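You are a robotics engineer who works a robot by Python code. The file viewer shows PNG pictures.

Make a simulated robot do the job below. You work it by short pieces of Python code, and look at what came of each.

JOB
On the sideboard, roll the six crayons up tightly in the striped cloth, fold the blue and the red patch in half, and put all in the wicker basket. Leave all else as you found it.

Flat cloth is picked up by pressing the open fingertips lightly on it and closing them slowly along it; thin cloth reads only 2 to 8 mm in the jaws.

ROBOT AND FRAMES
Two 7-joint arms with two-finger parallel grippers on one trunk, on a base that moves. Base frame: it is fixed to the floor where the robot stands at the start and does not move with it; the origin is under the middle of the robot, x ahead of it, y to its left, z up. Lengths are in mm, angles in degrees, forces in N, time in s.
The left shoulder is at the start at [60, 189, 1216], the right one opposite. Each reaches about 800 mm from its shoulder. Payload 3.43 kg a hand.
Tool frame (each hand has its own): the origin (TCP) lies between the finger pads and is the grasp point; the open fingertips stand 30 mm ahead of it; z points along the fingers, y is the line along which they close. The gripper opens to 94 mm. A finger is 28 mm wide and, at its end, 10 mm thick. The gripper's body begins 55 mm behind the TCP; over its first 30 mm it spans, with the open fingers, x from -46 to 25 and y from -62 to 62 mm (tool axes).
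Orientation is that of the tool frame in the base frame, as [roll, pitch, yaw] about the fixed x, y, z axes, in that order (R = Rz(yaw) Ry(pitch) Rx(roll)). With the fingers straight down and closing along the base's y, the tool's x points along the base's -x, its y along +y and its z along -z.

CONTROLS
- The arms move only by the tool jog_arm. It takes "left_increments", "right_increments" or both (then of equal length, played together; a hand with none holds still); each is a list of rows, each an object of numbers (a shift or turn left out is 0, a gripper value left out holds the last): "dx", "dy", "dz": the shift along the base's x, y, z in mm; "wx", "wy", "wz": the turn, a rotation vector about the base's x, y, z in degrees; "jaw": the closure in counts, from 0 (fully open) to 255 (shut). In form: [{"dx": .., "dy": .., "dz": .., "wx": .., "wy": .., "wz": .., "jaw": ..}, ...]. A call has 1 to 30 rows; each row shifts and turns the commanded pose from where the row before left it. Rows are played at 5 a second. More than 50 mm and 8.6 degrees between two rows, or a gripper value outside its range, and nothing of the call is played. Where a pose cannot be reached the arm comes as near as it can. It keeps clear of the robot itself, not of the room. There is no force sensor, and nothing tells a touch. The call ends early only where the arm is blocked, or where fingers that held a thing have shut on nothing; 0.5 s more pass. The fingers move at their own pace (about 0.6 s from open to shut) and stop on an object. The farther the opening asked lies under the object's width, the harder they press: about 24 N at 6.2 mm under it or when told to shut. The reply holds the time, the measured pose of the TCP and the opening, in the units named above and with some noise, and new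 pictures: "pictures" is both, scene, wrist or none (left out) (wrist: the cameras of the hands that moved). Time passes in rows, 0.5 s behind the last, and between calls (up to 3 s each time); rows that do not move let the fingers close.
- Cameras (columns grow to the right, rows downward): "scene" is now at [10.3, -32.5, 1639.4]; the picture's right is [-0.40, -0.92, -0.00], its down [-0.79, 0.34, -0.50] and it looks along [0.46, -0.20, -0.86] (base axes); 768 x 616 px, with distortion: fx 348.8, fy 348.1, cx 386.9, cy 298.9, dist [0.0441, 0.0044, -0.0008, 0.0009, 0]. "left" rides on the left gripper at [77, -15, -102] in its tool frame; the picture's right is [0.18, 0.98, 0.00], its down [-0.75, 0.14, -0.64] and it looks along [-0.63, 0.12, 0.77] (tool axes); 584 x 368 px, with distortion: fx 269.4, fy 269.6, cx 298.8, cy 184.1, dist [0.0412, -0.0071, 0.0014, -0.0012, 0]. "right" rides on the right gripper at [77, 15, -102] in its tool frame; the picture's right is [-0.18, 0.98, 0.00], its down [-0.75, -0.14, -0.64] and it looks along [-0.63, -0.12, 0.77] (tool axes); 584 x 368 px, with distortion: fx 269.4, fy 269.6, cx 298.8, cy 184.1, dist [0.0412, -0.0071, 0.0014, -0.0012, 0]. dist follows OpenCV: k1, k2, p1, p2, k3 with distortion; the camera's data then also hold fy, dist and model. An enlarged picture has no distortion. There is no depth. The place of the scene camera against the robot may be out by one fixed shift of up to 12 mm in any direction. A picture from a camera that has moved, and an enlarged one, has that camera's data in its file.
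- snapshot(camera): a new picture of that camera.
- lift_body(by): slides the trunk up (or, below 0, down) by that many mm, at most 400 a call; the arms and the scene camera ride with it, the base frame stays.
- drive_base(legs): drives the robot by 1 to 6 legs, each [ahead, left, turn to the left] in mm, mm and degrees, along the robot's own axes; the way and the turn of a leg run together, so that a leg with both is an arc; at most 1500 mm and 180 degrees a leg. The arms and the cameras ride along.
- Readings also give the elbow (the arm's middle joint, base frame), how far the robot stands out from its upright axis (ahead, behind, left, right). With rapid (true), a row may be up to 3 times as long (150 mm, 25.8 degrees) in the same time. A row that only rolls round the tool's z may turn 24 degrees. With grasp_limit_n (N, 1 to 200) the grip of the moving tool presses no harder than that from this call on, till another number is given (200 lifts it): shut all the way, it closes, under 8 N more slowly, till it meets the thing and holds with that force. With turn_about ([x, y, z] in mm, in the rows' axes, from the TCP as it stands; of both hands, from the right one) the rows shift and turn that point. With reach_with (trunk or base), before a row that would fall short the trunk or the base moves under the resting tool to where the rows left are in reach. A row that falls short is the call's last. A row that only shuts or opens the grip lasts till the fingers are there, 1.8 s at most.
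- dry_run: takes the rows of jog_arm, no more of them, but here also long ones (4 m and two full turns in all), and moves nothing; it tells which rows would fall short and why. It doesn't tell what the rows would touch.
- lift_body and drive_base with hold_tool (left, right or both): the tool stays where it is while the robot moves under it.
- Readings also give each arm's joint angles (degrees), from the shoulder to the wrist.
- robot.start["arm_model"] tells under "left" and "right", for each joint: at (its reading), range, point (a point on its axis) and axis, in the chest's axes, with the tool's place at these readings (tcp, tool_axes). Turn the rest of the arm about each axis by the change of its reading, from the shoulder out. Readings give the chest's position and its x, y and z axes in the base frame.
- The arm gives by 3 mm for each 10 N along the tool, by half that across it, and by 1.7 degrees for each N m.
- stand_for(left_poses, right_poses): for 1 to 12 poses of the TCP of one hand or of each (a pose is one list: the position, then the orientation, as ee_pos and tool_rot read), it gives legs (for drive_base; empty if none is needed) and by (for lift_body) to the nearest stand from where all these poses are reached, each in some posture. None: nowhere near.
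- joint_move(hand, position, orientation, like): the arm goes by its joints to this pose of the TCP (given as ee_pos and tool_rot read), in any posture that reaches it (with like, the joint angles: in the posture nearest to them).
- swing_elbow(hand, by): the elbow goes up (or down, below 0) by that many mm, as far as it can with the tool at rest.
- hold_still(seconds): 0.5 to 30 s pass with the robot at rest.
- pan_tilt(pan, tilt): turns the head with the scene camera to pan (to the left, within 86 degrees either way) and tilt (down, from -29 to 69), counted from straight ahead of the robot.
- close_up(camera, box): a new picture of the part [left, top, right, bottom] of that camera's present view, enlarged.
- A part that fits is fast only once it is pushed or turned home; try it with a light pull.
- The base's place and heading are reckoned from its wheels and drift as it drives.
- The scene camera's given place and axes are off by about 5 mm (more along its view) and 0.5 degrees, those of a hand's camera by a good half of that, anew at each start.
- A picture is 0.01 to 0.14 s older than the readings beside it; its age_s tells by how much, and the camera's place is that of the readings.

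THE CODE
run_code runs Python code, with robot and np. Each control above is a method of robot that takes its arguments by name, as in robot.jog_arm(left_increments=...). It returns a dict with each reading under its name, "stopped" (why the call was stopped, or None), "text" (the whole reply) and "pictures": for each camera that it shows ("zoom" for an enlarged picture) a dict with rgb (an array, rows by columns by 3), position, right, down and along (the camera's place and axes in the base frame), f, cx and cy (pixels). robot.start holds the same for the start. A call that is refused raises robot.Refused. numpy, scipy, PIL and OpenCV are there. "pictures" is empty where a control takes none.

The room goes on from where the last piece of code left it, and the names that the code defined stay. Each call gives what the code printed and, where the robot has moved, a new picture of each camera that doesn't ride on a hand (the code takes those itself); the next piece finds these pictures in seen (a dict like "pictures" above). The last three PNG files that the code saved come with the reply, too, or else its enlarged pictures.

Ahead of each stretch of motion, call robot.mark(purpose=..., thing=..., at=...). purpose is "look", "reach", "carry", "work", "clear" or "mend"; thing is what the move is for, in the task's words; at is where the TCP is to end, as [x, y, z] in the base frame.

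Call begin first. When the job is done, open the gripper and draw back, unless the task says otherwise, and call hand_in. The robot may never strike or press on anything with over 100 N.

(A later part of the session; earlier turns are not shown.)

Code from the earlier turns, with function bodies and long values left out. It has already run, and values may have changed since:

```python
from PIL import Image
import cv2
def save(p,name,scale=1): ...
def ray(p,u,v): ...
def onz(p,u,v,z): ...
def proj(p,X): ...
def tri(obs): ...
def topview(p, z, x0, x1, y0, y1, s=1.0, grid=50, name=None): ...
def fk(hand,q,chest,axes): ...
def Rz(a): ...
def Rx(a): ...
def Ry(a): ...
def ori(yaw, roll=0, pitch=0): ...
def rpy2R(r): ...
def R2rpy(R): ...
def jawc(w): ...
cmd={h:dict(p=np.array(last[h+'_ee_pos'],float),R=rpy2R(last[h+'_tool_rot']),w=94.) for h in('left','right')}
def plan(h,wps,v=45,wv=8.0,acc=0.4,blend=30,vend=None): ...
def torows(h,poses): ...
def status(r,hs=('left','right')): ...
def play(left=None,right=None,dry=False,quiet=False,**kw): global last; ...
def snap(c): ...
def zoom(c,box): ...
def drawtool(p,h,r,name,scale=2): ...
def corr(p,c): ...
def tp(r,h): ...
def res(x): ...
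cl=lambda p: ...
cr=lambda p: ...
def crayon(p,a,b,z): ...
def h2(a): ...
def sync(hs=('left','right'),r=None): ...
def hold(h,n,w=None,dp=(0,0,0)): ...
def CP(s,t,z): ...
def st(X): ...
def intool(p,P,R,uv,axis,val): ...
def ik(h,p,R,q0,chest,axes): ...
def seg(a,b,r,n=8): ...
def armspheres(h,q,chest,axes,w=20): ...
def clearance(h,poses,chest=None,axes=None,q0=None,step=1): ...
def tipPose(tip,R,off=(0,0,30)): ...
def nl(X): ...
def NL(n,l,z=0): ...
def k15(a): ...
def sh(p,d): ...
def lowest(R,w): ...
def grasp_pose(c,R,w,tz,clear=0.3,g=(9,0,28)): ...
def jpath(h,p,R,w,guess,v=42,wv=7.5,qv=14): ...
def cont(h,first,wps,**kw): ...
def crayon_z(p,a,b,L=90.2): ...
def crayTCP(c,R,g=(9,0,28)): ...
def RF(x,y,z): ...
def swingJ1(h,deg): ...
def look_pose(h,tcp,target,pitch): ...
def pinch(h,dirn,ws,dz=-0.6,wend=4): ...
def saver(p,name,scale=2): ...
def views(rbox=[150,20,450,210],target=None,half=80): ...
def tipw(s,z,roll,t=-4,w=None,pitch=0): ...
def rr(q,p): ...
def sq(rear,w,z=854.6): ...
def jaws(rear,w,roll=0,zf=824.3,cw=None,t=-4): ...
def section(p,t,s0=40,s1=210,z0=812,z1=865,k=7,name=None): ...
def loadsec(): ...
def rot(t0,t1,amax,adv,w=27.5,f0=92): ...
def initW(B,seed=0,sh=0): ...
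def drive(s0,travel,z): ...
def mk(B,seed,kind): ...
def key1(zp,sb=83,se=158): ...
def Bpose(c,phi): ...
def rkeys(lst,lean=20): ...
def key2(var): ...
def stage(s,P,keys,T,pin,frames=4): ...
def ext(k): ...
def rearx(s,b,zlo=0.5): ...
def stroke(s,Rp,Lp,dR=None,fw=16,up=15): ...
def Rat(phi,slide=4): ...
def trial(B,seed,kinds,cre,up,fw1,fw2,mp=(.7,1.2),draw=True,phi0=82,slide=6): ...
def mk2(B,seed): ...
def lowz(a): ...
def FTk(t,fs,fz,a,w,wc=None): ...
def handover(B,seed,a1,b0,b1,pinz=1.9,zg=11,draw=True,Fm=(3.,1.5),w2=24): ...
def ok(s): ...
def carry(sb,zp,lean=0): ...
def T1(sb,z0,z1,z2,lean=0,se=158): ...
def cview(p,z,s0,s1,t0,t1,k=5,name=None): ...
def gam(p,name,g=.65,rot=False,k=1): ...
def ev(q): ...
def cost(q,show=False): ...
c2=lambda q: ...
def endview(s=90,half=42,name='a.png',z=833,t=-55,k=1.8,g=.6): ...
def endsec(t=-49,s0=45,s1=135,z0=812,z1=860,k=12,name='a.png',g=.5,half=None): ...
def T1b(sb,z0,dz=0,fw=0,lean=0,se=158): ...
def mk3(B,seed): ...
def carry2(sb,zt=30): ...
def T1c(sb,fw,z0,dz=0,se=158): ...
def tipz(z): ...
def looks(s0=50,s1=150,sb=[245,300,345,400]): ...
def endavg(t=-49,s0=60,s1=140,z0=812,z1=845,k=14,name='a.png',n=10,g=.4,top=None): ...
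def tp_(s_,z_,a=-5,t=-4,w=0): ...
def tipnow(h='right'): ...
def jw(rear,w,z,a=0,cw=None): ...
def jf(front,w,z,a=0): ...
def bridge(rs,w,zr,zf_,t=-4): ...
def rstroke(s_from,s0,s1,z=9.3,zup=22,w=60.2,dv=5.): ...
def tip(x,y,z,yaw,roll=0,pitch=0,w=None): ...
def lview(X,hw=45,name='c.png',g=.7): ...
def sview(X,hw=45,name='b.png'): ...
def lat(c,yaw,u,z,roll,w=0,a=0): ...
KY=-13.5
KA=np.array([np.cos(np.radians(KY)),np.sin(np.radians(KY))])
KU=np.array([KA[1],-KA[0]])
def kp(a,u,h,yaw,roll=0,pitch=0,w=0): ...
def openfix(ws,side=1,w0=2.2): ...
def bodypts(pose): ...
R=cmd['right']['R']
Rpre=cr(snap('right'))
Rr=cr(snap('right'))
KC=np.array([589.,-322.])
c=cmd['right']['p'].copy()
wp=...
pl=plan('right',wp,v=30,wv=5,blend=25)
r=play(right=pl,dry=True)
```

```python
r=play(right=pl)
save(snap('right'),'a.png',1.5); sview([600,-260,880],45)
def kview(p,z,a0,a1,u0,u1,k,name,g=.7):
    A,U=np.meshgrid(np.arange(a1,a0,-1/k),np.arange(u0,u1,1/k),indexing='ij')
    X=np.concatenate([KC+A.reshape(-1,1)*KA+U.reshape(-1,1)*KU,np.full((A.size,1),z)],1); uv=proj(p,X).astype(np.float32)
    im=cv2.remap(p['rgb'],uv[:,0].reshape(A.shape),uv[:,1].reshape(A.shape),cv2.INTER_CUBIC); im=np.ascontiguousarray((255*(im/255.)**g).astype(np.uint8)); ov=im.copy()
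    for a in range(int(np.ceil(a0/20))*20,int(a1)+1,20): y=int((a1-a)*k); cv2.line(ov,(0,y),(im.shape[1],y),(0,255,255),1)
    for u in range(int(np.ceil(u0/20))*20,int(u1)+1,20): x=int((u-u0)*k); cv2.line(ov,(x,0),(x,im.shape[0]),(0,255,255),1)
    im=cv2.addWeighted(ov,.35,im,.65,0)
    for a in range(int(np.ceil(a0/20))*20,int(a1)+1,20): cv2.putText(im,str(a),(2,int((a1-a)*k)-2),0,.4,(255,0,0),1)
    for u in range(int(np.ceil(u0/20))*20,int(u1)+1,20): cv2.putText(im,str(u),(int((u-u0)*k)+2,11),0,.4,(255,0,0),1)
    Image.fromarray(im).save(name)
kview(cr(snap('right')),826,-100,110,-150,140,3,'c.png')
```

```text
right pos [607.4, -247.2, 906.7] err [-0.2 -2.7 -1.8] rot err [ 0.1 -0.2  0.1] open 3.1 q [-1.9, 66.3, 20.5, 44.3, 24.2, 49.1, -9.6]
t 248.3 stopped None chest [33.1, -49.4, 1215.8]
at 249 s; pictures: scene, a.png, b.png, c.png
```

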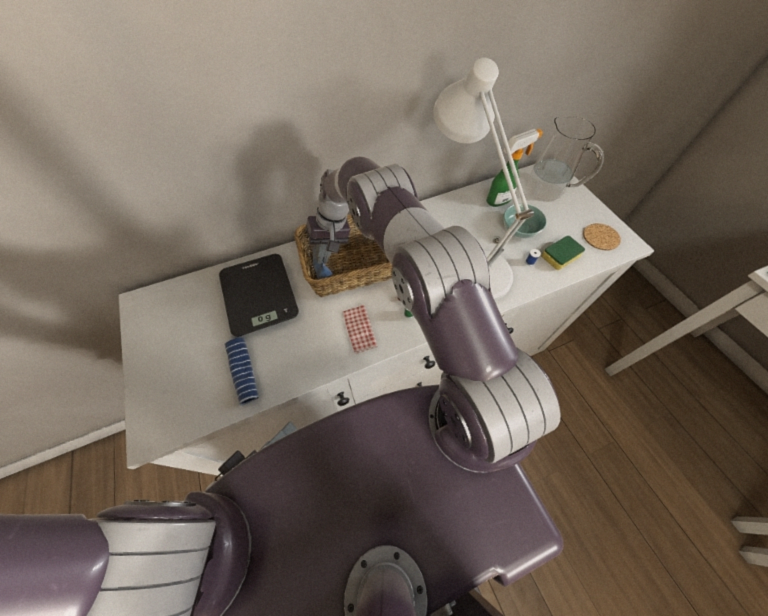

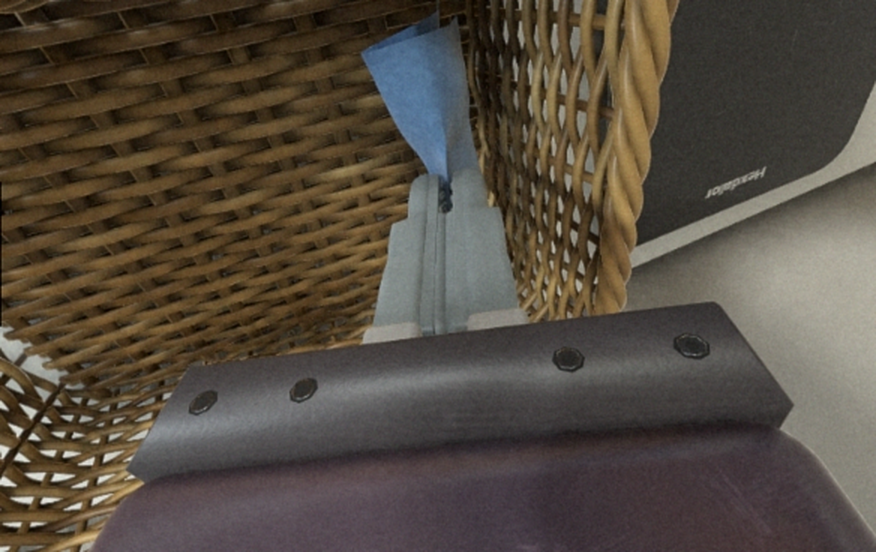

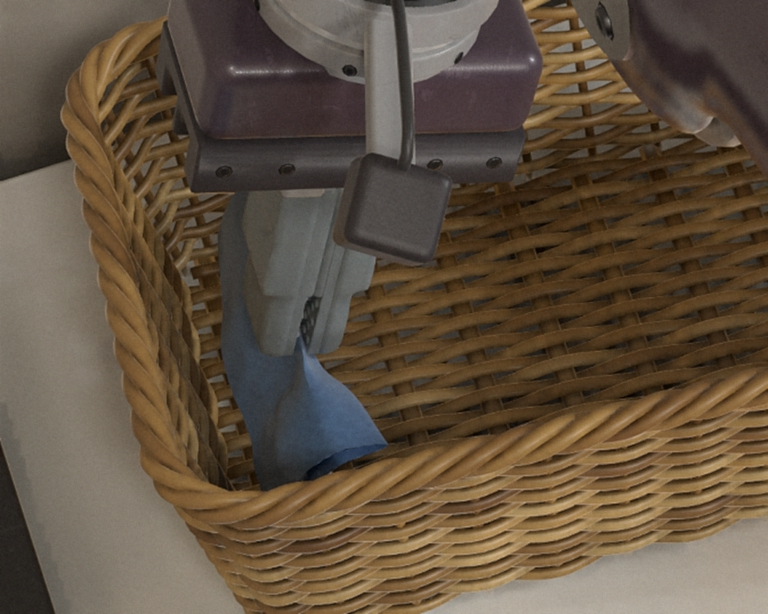

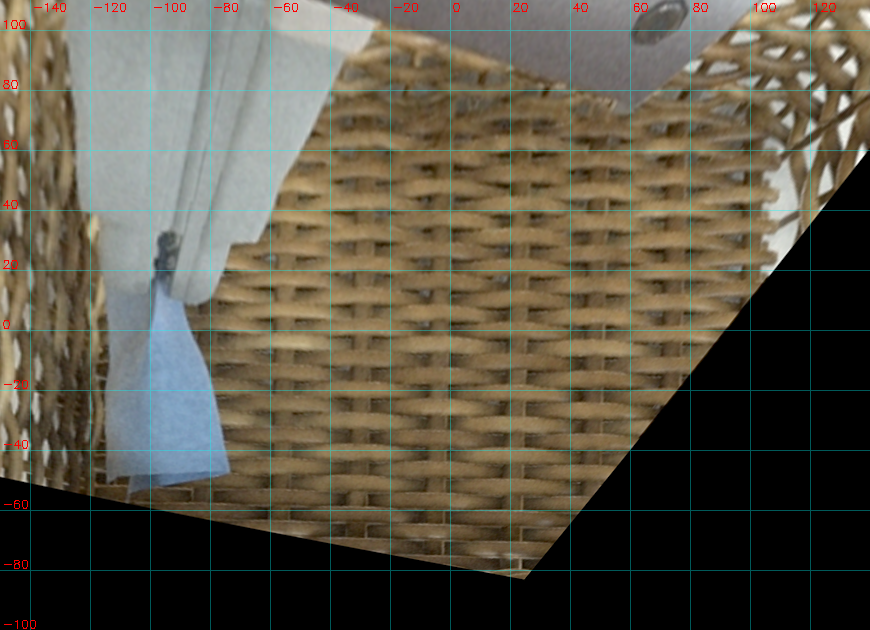

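```python
wp=[kp(0,-88,41,KY,17),kp(0,-77,28,KY,12),kp(0,-67,12,KY,3),kp(0,-63,4,KY,0)]
pl=plan('right',wp,v=8,wv=4,blend=5); print(len(pl))
r=play(right=pl)
save(snap('right'),'a.png',1.5); sview([600,-260,870],45)
```

```text
9
right pos [604.0, -263.1, 860.3] err [ 0.3 -2.4  0.3] rot err [ 0.3 -0.1  0.2] open 3.1 q [-6.8, 76.4, 15.2, 38.4, 0.5, 49.7, 11.0]
t 250.6 stopped None chest [32.8, -48.9, 1215.9]
at 251 s; pictures: scene, a.png, b.png
```

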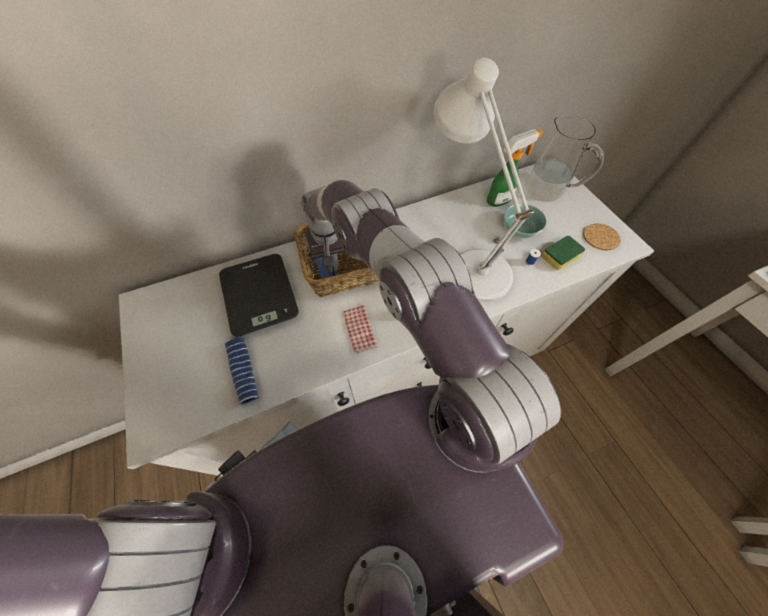

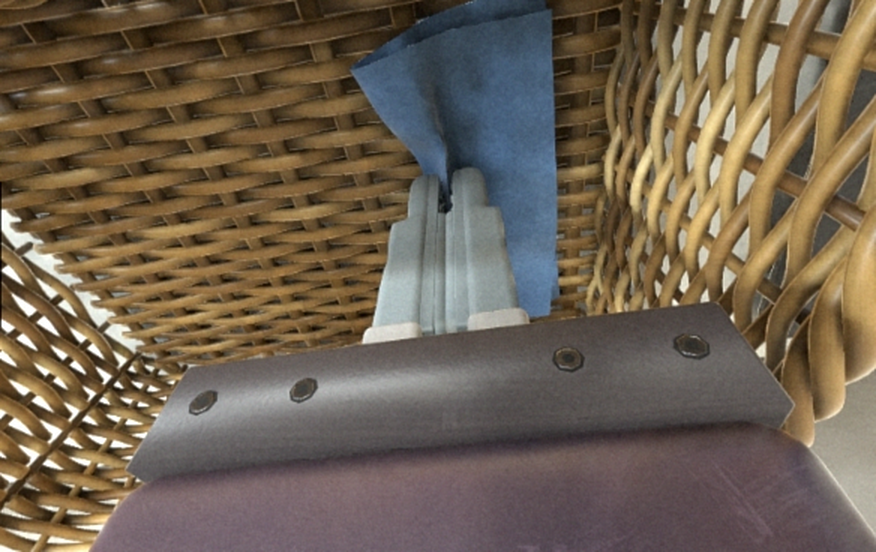

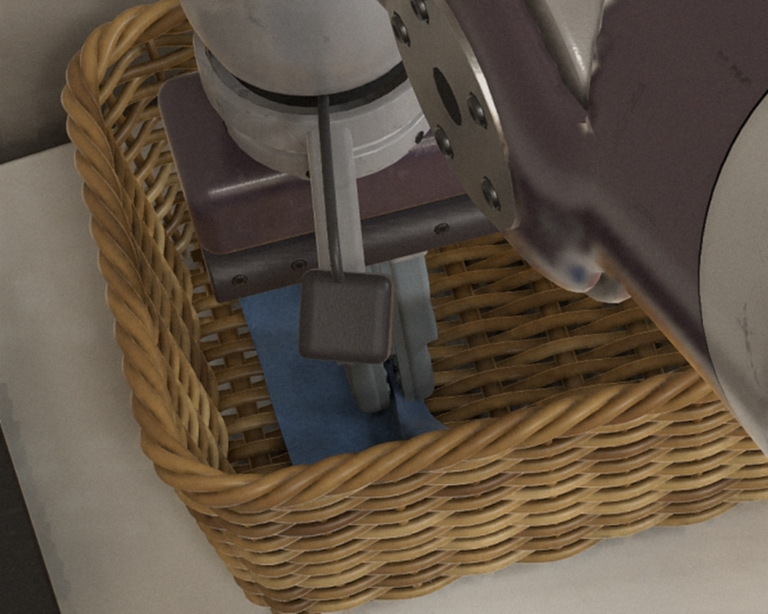

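```python
c=cmd['right']['p']+[0,0,1.0]; R=cmd['right']['R']
op=[(c-R[:,1]*(w-3)/2,R,w) for w in (13,18,23)]
e=op[-1][0]
robot.mark(purpose='clear',thing='blue patch',at=[float(x) for x in e+[0,0,45]])
r=play(right=op+[(e+[0,0,d],R,23) for d in (4,14,30,45)])
save(snap('right'),'a.png',1.5); sview([600,-260,870],45); kview(cr(snap('right')),831,-90,100,-130,60,4.5,'c.png')
```

```text
right pos [600.3, -273.2, 905.3] err [-1.1 -2.7 -0.7] rot err [ 0.2 -0.   0.2] open 23.0 q [-5.8, 67.1, 17.8, 44.8, 0.3, 50.2, 10.0]
t 252.3 stopped None chest [32.9, -49.1, 1215.8]
at 252 s; pictures: scene, a.png, b.png, c.png
```

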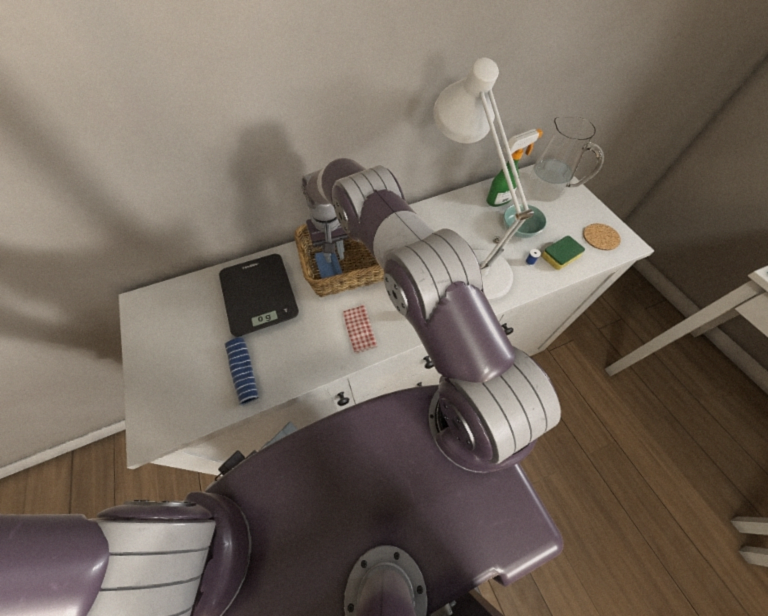

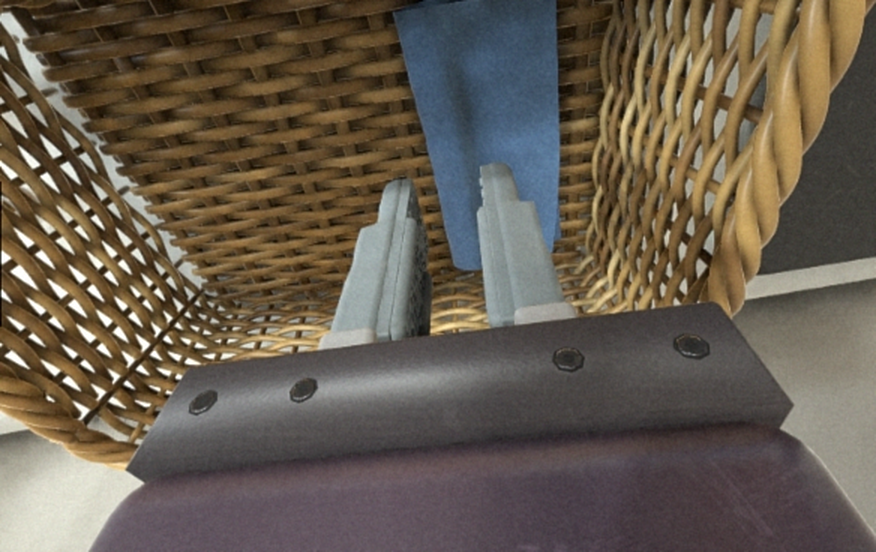

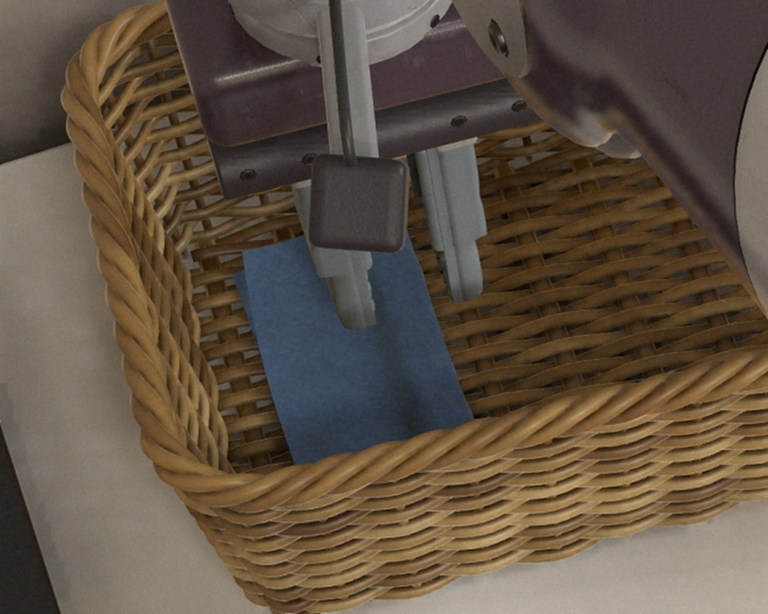

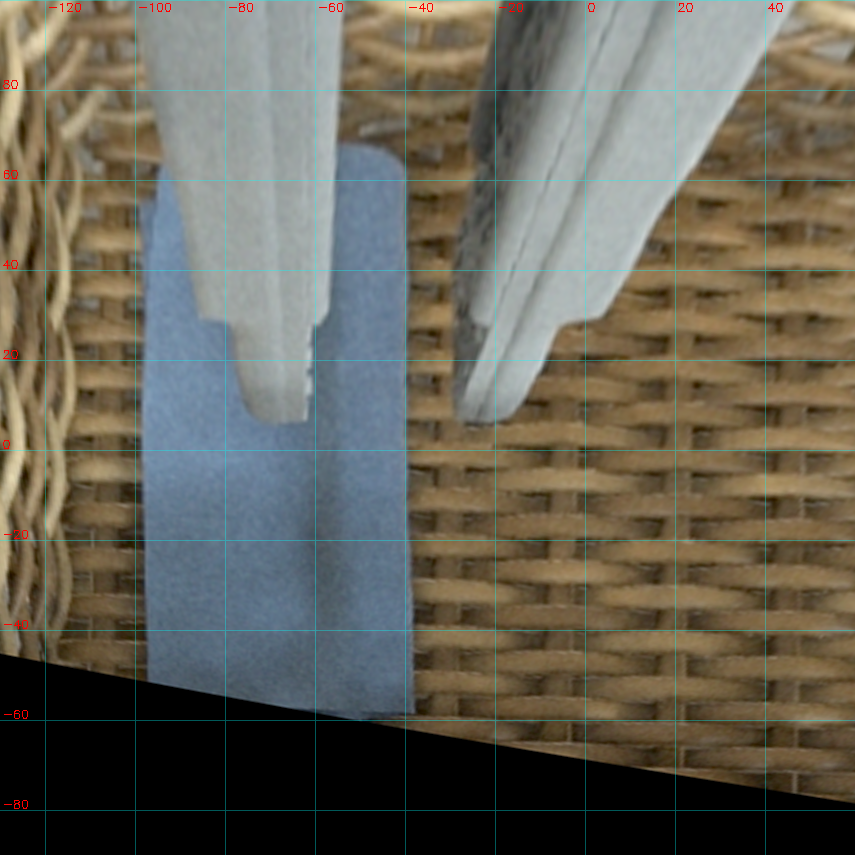

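```python
sync(('right',))
R2=np.array([403.2,-249.3]); R2Y=-14.8
hov=lat(R2,R2Y,0,26,0,24)
robot.mark(purpose='reach',thing='red patch',at=[float(x) for x in hov[0]])
pl=plan('right',[tip(585,-270,962,KY,0,-5,24),tip(470,-257,958,-14,0,-3,24),tip(410,-250,895,R2Y,0,0,24),hov],v=36,blend=30); print(len(pl))
print([np.round(p+R@np.array([0,0,30])).tolist() for p,R,w in pl])
r=play(right=pl)
Rr=cr(snap('right')); topview(Rr,824,320,490,-320,-170,5,10,'a.png'); sview([600,-290,870],50)
```

```text
12
[[598.0, -273.0, 888.0], [594.0, -272.0, 913.0], [587.0, -270.0, 944.0], [568.0, -268.0, 960.0], [537.0, -265.0, 960.0], [504.0, -261.0, 959.0], [474.0, -257.0, 953.0], [448.0, -254.0, 935.0], [426.0, -252.0, 911.0], [410.0, -250.0, 884.0], [405.0, -249.0, 860.0], [403.0, -249.0, 847.0]]
right pos [403.8, -249.7, 876.7] err [ 0.6 -0.4 -0.1] rot err [-0.1  0.2  0. ] open 23.0 q [-8.1, 33.5, 47.5, 86.5, -0.6, 12.6, 14.7]
t 255.1 stopped None chest [32.5, -49.0, 1215.6]
at 255 s; pictures: scene, a.png, b.png
```

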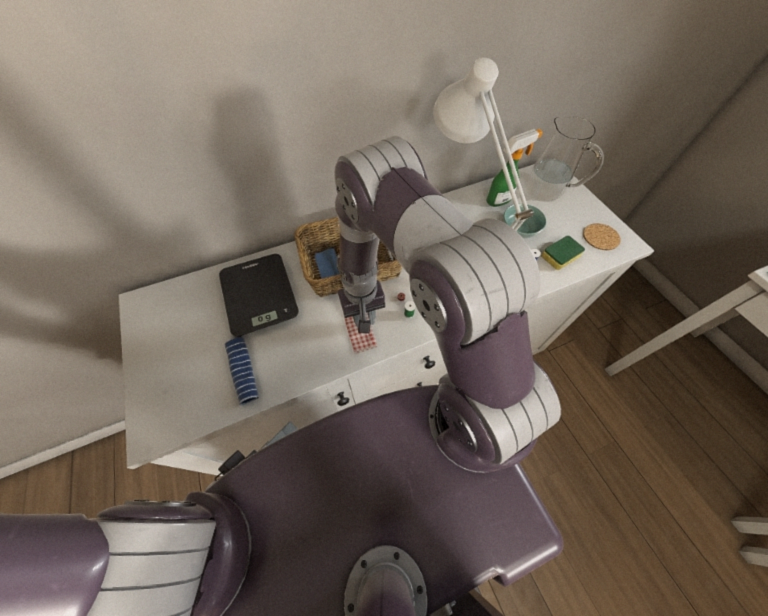

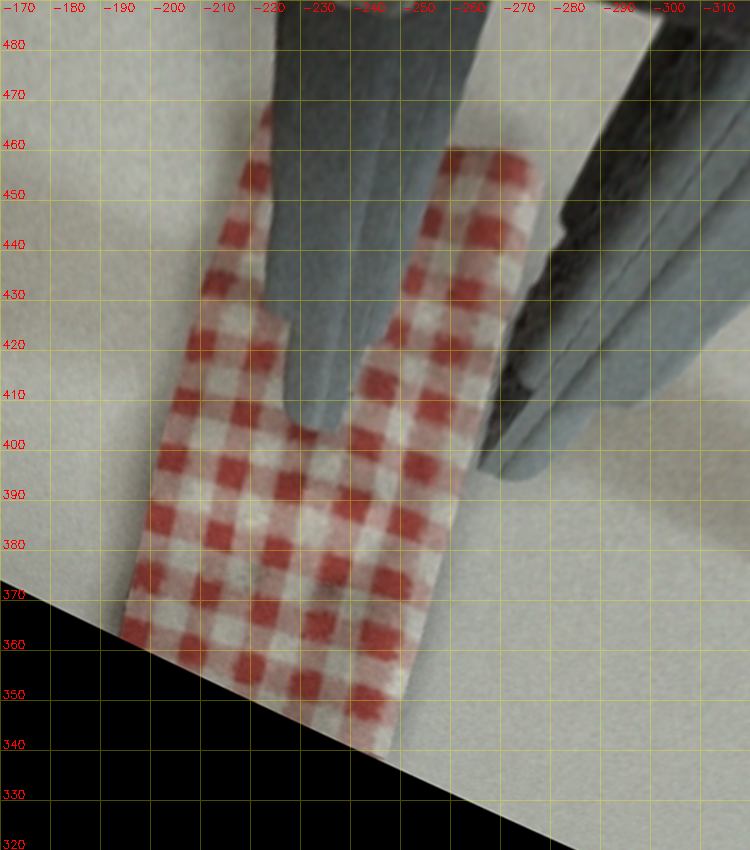

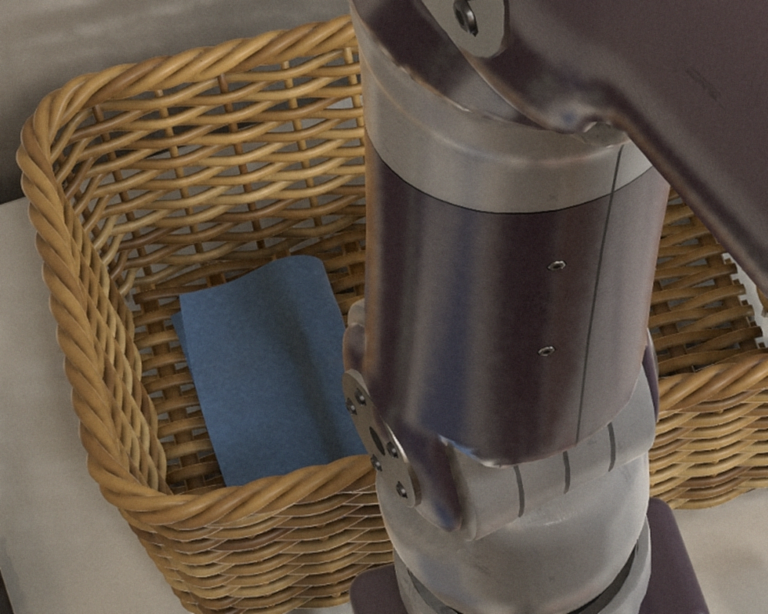

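```python
R2=np.array([401.2,-246.7])
p,R,_=tip(*R2,821.2,R2Y)
robot.mark(purpose='reach',thing='red patch',at=[float(x) for x in p])
r=play(right=[(p+[0,0,d],R,24) for d in (19,11,5,2,0.5,0)],grasp_limit_n=10)
if r['right_ee_pos'][2]-p[2]>0.4:
    r=play(right=pinch('right',R[:,1],[19.8,16.4,13],dz=-0.4,wend=4.5)[:-1],grasp_limit_n=10)
Rr=cr(snap('right')); topview(Rr,824,320,490,-320,-170,5,10,'a.png'); lview([402,-240,830],45,'c.png',1.2); sview([402,-240,830],35)
```

```text
right pos [401.7, -246.4, 852.1] err [0.5 0.3 0.9] rot err [-0.1  0.2  0. ] open 23.0 q [-8.6, 37.8, 48.3, 83.7, -0.5, 10.3, 15.1]
t 256.5 stopped None chest [32.3, -48.8, 1215.7]
right pos [404.8, -237.3, 852.0] err [ 1.1 -0.   1.2] rot err [-0.2  0.1 -0. ] open 3.1 q [-10.2, 38.1, 48.0, 83.2, -0.9, 10.6, 17.0]
t 257.9 stopped None chest [32.1, -48.8, 1215.6]
at 258 s; pictures: scene, a.png, c.png, b.png
```

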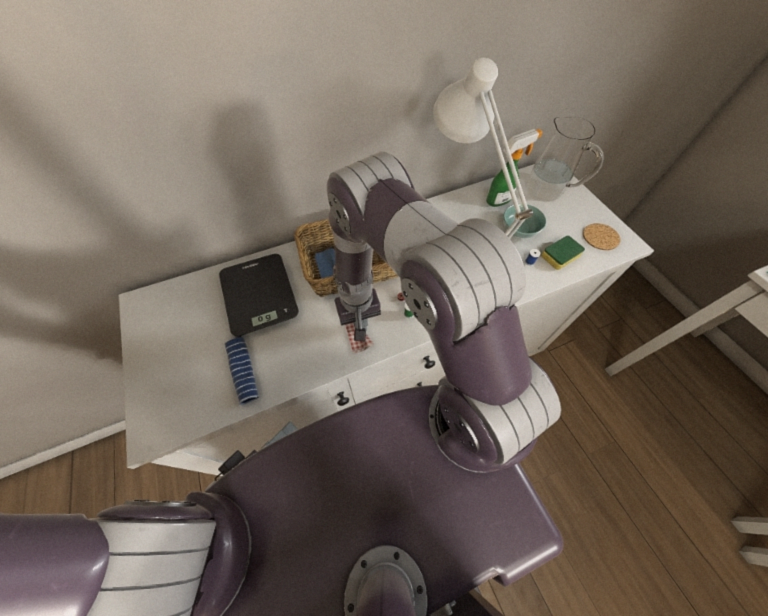

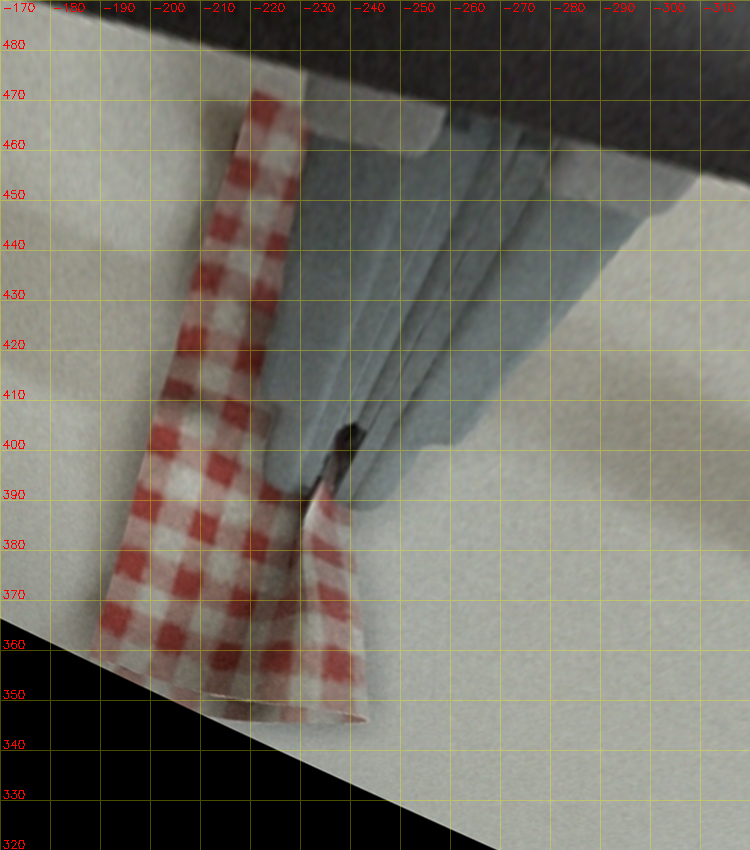

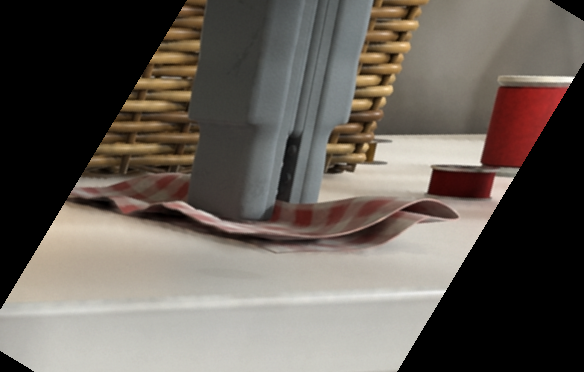

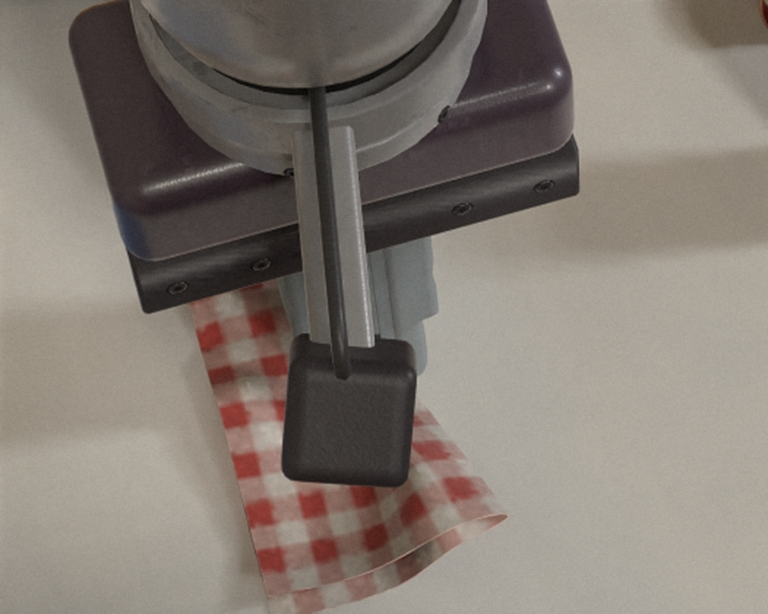

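```python
c=cmd['right']['p'].copy(); R=cmd['right']['R']
robot.mark(purpose='carry',thing='red patch',at=[float(x) for x in kp(25,34,4,KY-90)[0]])
r=play(right=plan('right',[(c+[0,0,62],R,0)],v=16))
lview([404,-238,865],45,'c.png',1.2); sview([404,-238,865],35); save(snap('right'),'a.png',1.5)
wp=[tip(420,-255,968,-32,2,0,0),tip(490,-300,995,-68,8,0,0),kp(15,34,160,KY-90,15),kp(44,34,100,KY-90,16),kp(49,34,56,KY-90,16)]
pl=plan('right',wp,v=30,wv=7.5,blend=25); print(len(pl))
r=play(right=pl,dry=True)
print([np.round(p+R@np.array([0,0,30])).tolist() for p,R,w in pl])
clearance('right',pl,step=2)
```

```text
right pos [403.4, -237.2, 912.6] err [-0.3  0.1 -0.2] rot err [-0.2  0.1 -0. ] open 3.1 q [-10.2, 27.2, 46.2, 90.9, -0.5, 15.7, 16.6]
t 259.5 stopped None chest [32.4, -48.9, 1215.6]
18
18 rows; every row is in reach
[[406.0, -240.0, 894.0], [410.0, -244.0, 917.0], [416.0, -250.0, 946.0], [424.0, -257.0, 967.0], [438.0, -266.0, 975.0], [452.0, -275.0, 980.0], [466.0, -285.0, 986.0], [481.0, -294.0, 991.0], [498.0, -304.0, 994.0], [520.0, -316.0, 992.0], [542.0, -328.0, 991.0], [564.0, -340.0, 989.0], [585.0, -352.0, 986.0], [602.0, -360.0, 971.0], [615.0, -363.0, 945.0], [624.0, -365.0, 917.0], [627.0, -366.0, 894.0], [629.0, -366.0, 882.0]]
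{'lamp_low': (249, 8, 21), 'lamp_up': (221, 14, 14), 'lamp_cap': (196, 14, 15), 'shade': (169, 12, 25), 'bottle': (390, 17, 24), 'rim': (51, 17, 20), 'small': (147, 17, 20), 'spool': (107, 0, 33)} q end [ 3.3 61.2 22.4 51.7 -0.5 28.7 91.7]
at 260 s; pictures: scene, c.png, b.png, a.png
```

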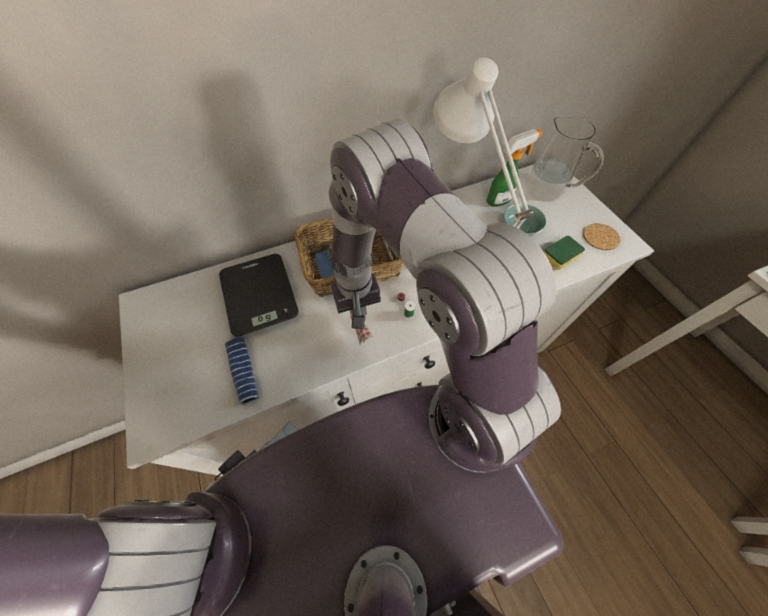

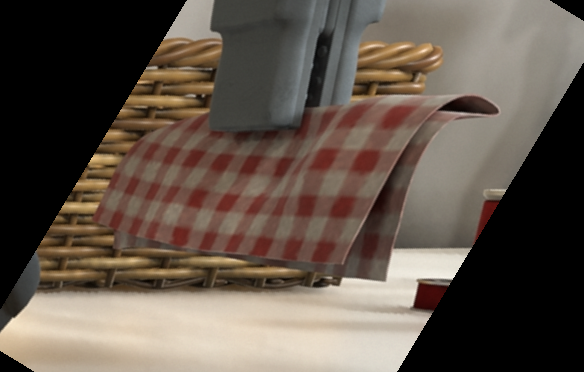

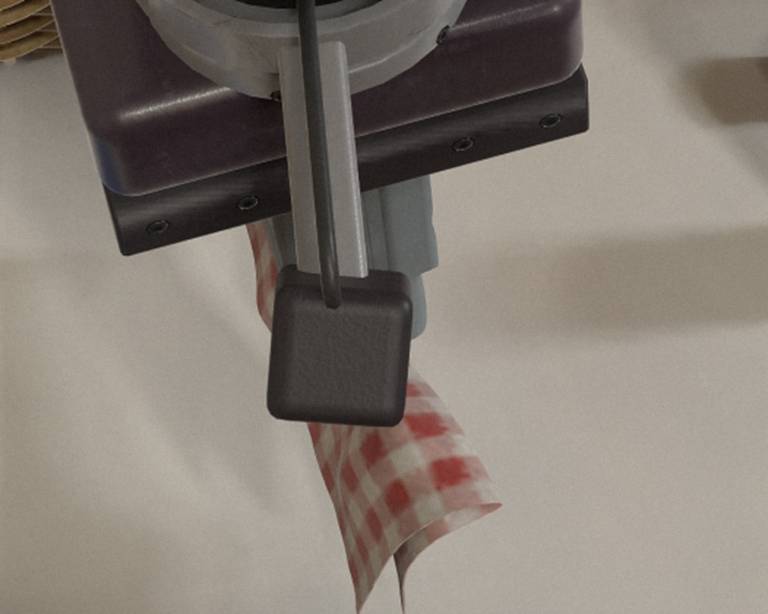

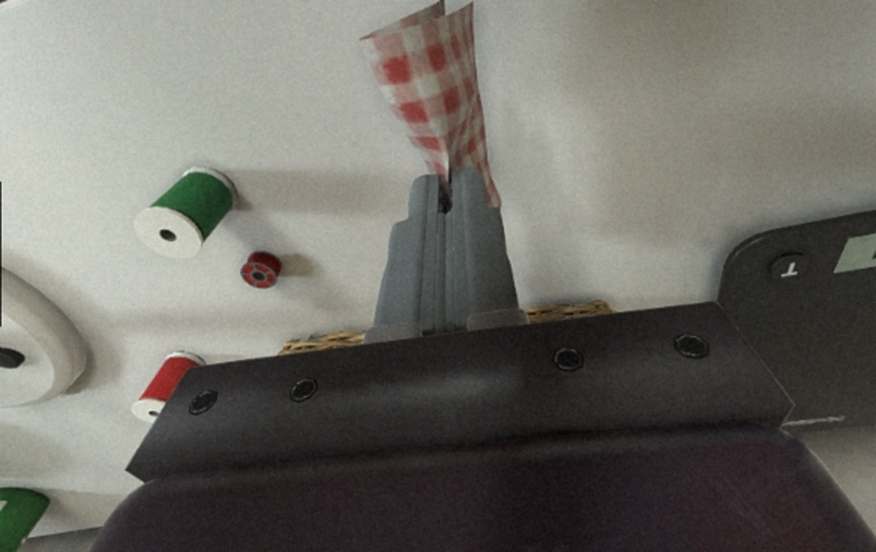

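```python
r=play(right=pl)
save(snap('right'),'a.png',1.5); sview([600,-320,880],50); kview(cr(snap('right')),828,-110,110,-130,140,3.2,'c.png')
```

```text
right pos [621.0, -364.4, 910.9] err [0.3 0.2 0.1] rot err [ 0.1  0.3 -0.3] open 2.9 q [3.0, 60.8, 22.6, 51.9, -1.1, 28.9, 92.8]
t 263.6 stopped None chest [33.0, -49.2, 1215.7]
at 264 s; pictures: scene, a.png, b.png, c.png
```

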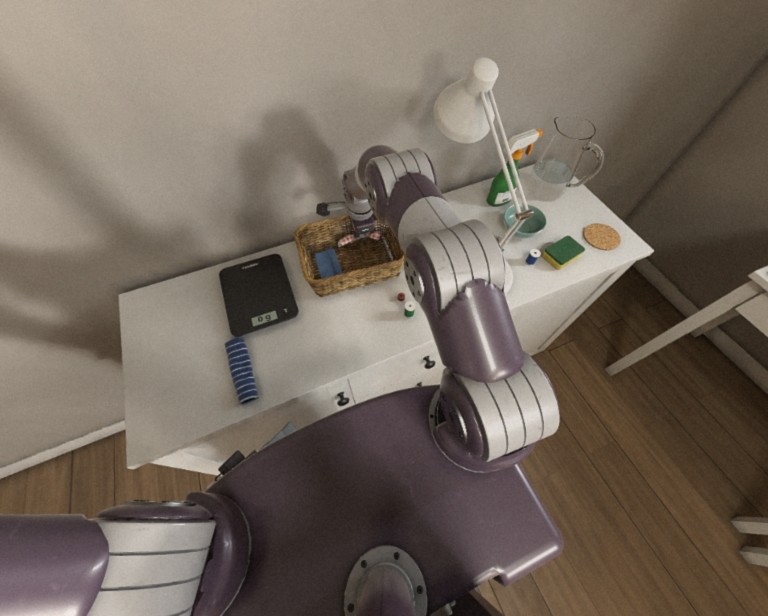

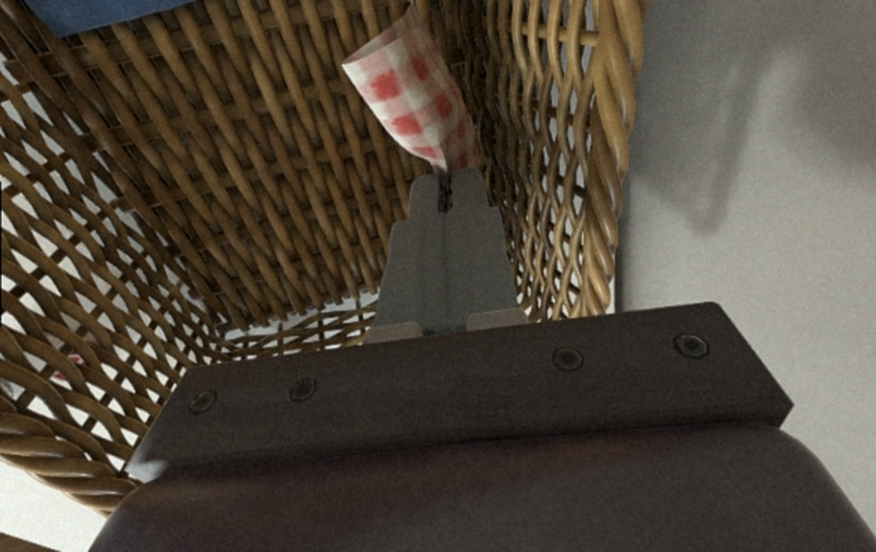

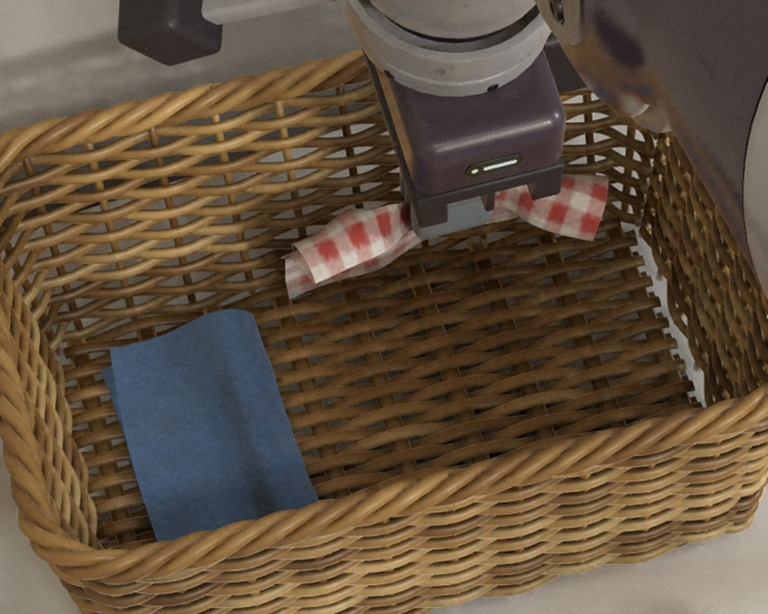

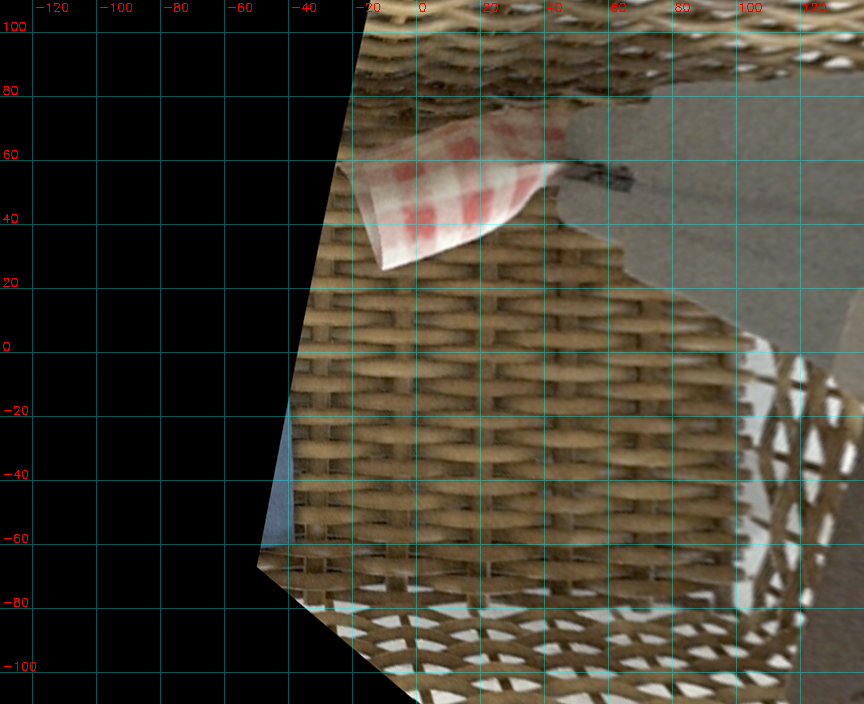

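```python
Y2=KY-90
wp=[kp(48,32,44,Y2,16),kp(35,32,31,Y2,12),kp(24,32,13,Y2,3),kp(20,32,3.5,Y2,0)]
pl=plan('right',wp,v=8,wv=4,blend=5); print(len(pl))
r=play(right=pl)
save(snap('right'),'a.png',1.5); sview([600,-320,880],50)
```

```text
9
right pos [601.7, -358.2, 860.5] err [ 0.7 -0.4  1. ] rot err [-0.2 -0.1 -0.2] open 2.9 q [2.9, 80.7, 10.3, 36.6, -0.2, 52.2, 92.1]
t 265.7 stopped None chest [32.8, -49.3, 1215.8]
at 266 s; pictures: scene, a.png, b.png
```

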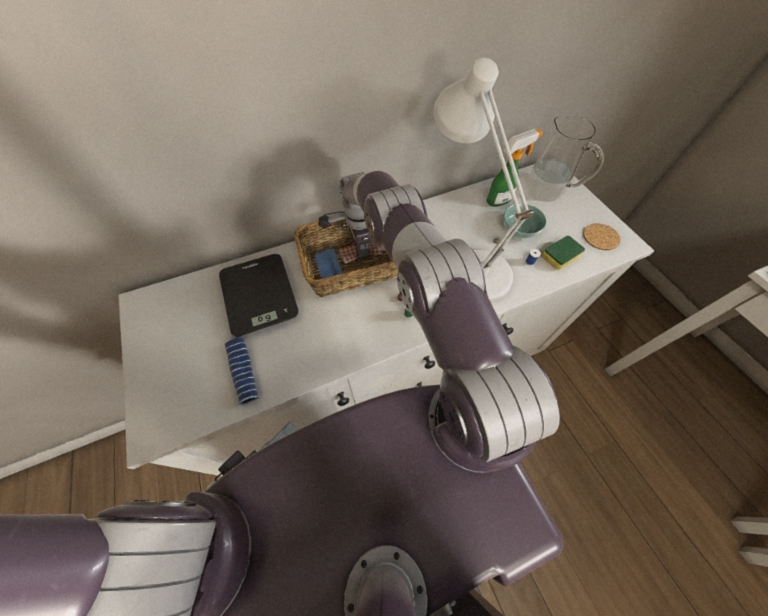

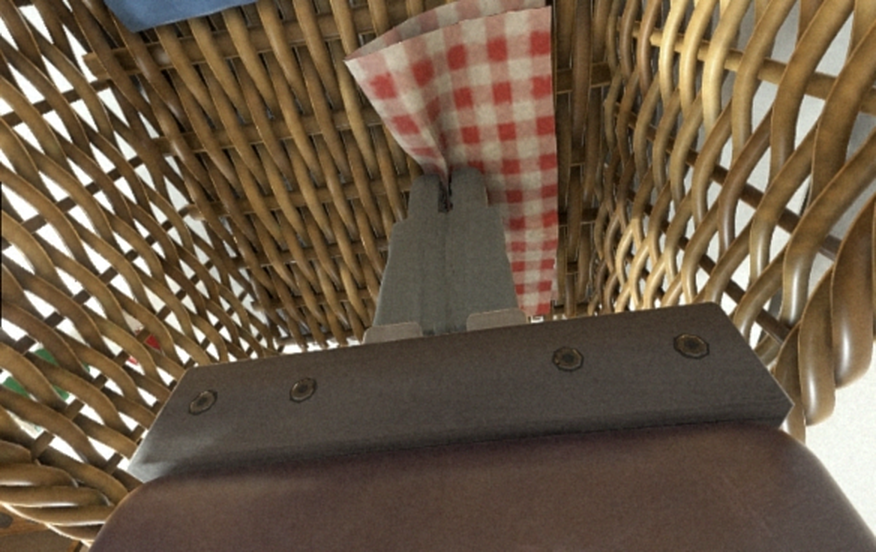

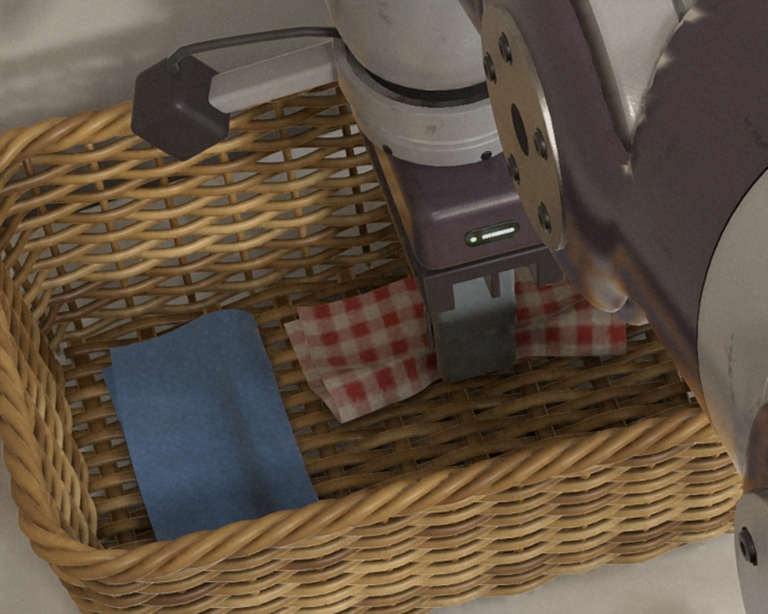

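```python
c=cmd['right']['p'].copy(); R=cmd['right']['R']
op=[(c-R[:,1]*(w-3)/2,R,w) for w in (13,18,23)]
e=op[-1][0]
robot.mark(purpose='clear',thing='red patch',at=[float(x) for x in e+[0,0,130]])
r=play(right=op+[(e+[0,0,4],R,23)],quiet=True)
RO=np.array([451.8,50.8]); hov=tip(*RO,820.8+52,-9,0,0,62)
pl=plan('right',[(e+[0,0,50],R,23),tip(570,-330,962,-92,5,0,30),tip(490,-130,958,-45,0,0,50),tip(455,40,920,-10,0,0,62),hov],v=40,wv=8,blend=30); print(len(pl))
print([np.round(p+R@np.array([0,0,30])).tolist() for p,R,w in pl])
r=play(right=pl,dry=True)
if 'every row' in r['text']:
    robot.mark(purpose='reach',thing='roll of crayons in the striped cloth',at=[float(x) for x in hov[0]])
    r=play(right=pl)
    cview(cr(snap('right')),832,60,220,-110,100,4,'a.png'); sview([600,-320,880],50); lview(CP(136,-75,835),45,'c.png',.8)
```

```text
17
[[591.0, -355.0, 849.0], [589.0, -353.0, 880.0], [582.0, -344.0, 916.0], [572.0, -332.0, 949.0], [561.0, -307.0, 961.0], [548.0, -274.0, 961.0], [534.0, -241.0, 960.0], [521.0, -208.0, 960.0], [508.0, -175.0, 959.0], [495.0, -142.0, 958.0], [485.0, -107.0, 953.0], [478.0, -69.0, 944.0], [470.0, -32.0, 936.0], [462.0, 5.0, 928.0], [456.0, 36.0, 913.0], [453.0, 47.0, 888.0], [452.0, 51.0, 873.0]]
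17 rows; every row is in reach
right pos [451.5, 51.9, 903.0] err [-0.3  1.1  0.2] rot err [-0.1  0.  -0.1] open 61.9 q [-46.1, 55.2, 25.2, 60.9, -0.1, 38.6, 46.5]
t 270.9 stopped None chest [32.3, -47.9, 1215.6]
at 271 s; pictures: scene, a.png, b.png, c.png
```

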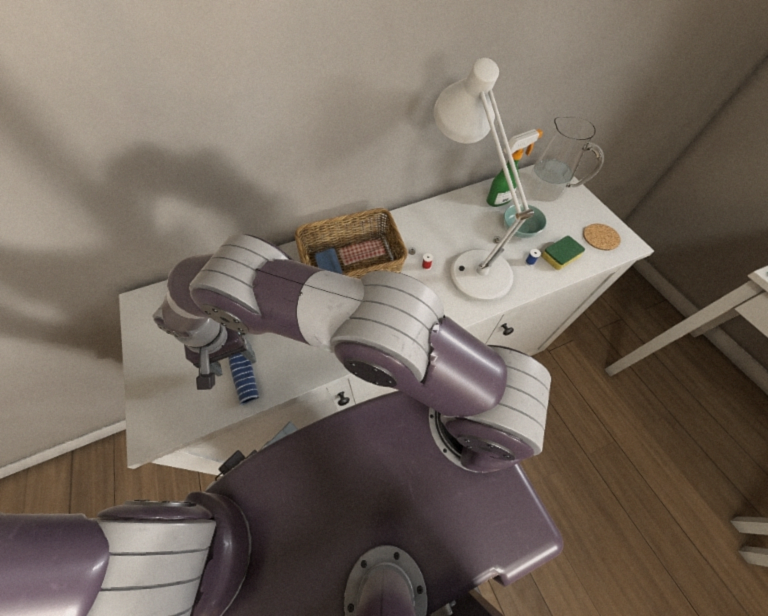

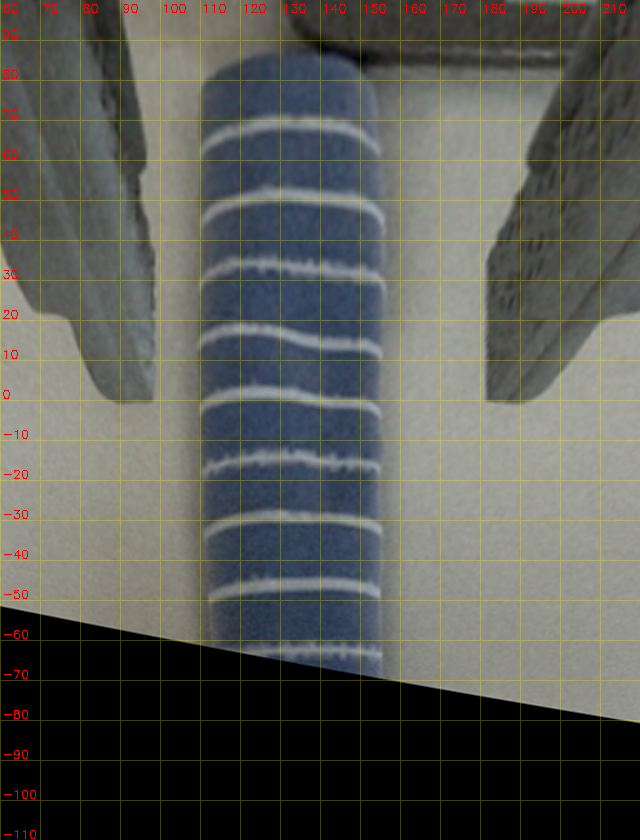

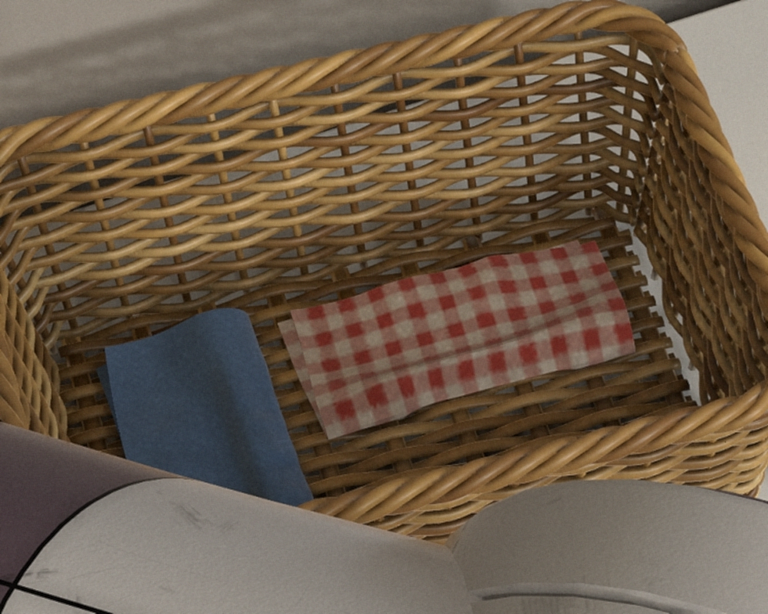

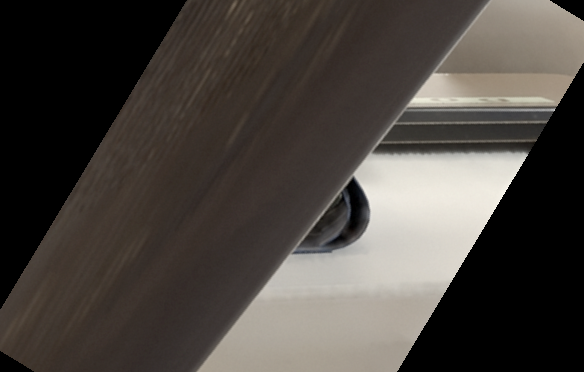

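```python
Z=sview([590,-320,880],62,'b.png'); kview(Z,831,-100,100,-130,130,3.4,'a.png'); kview(Z,919,-115,115,-150,150,3,'c.png')
```

```text
at 271 s; pictures: b.png, a.png, c.png
```

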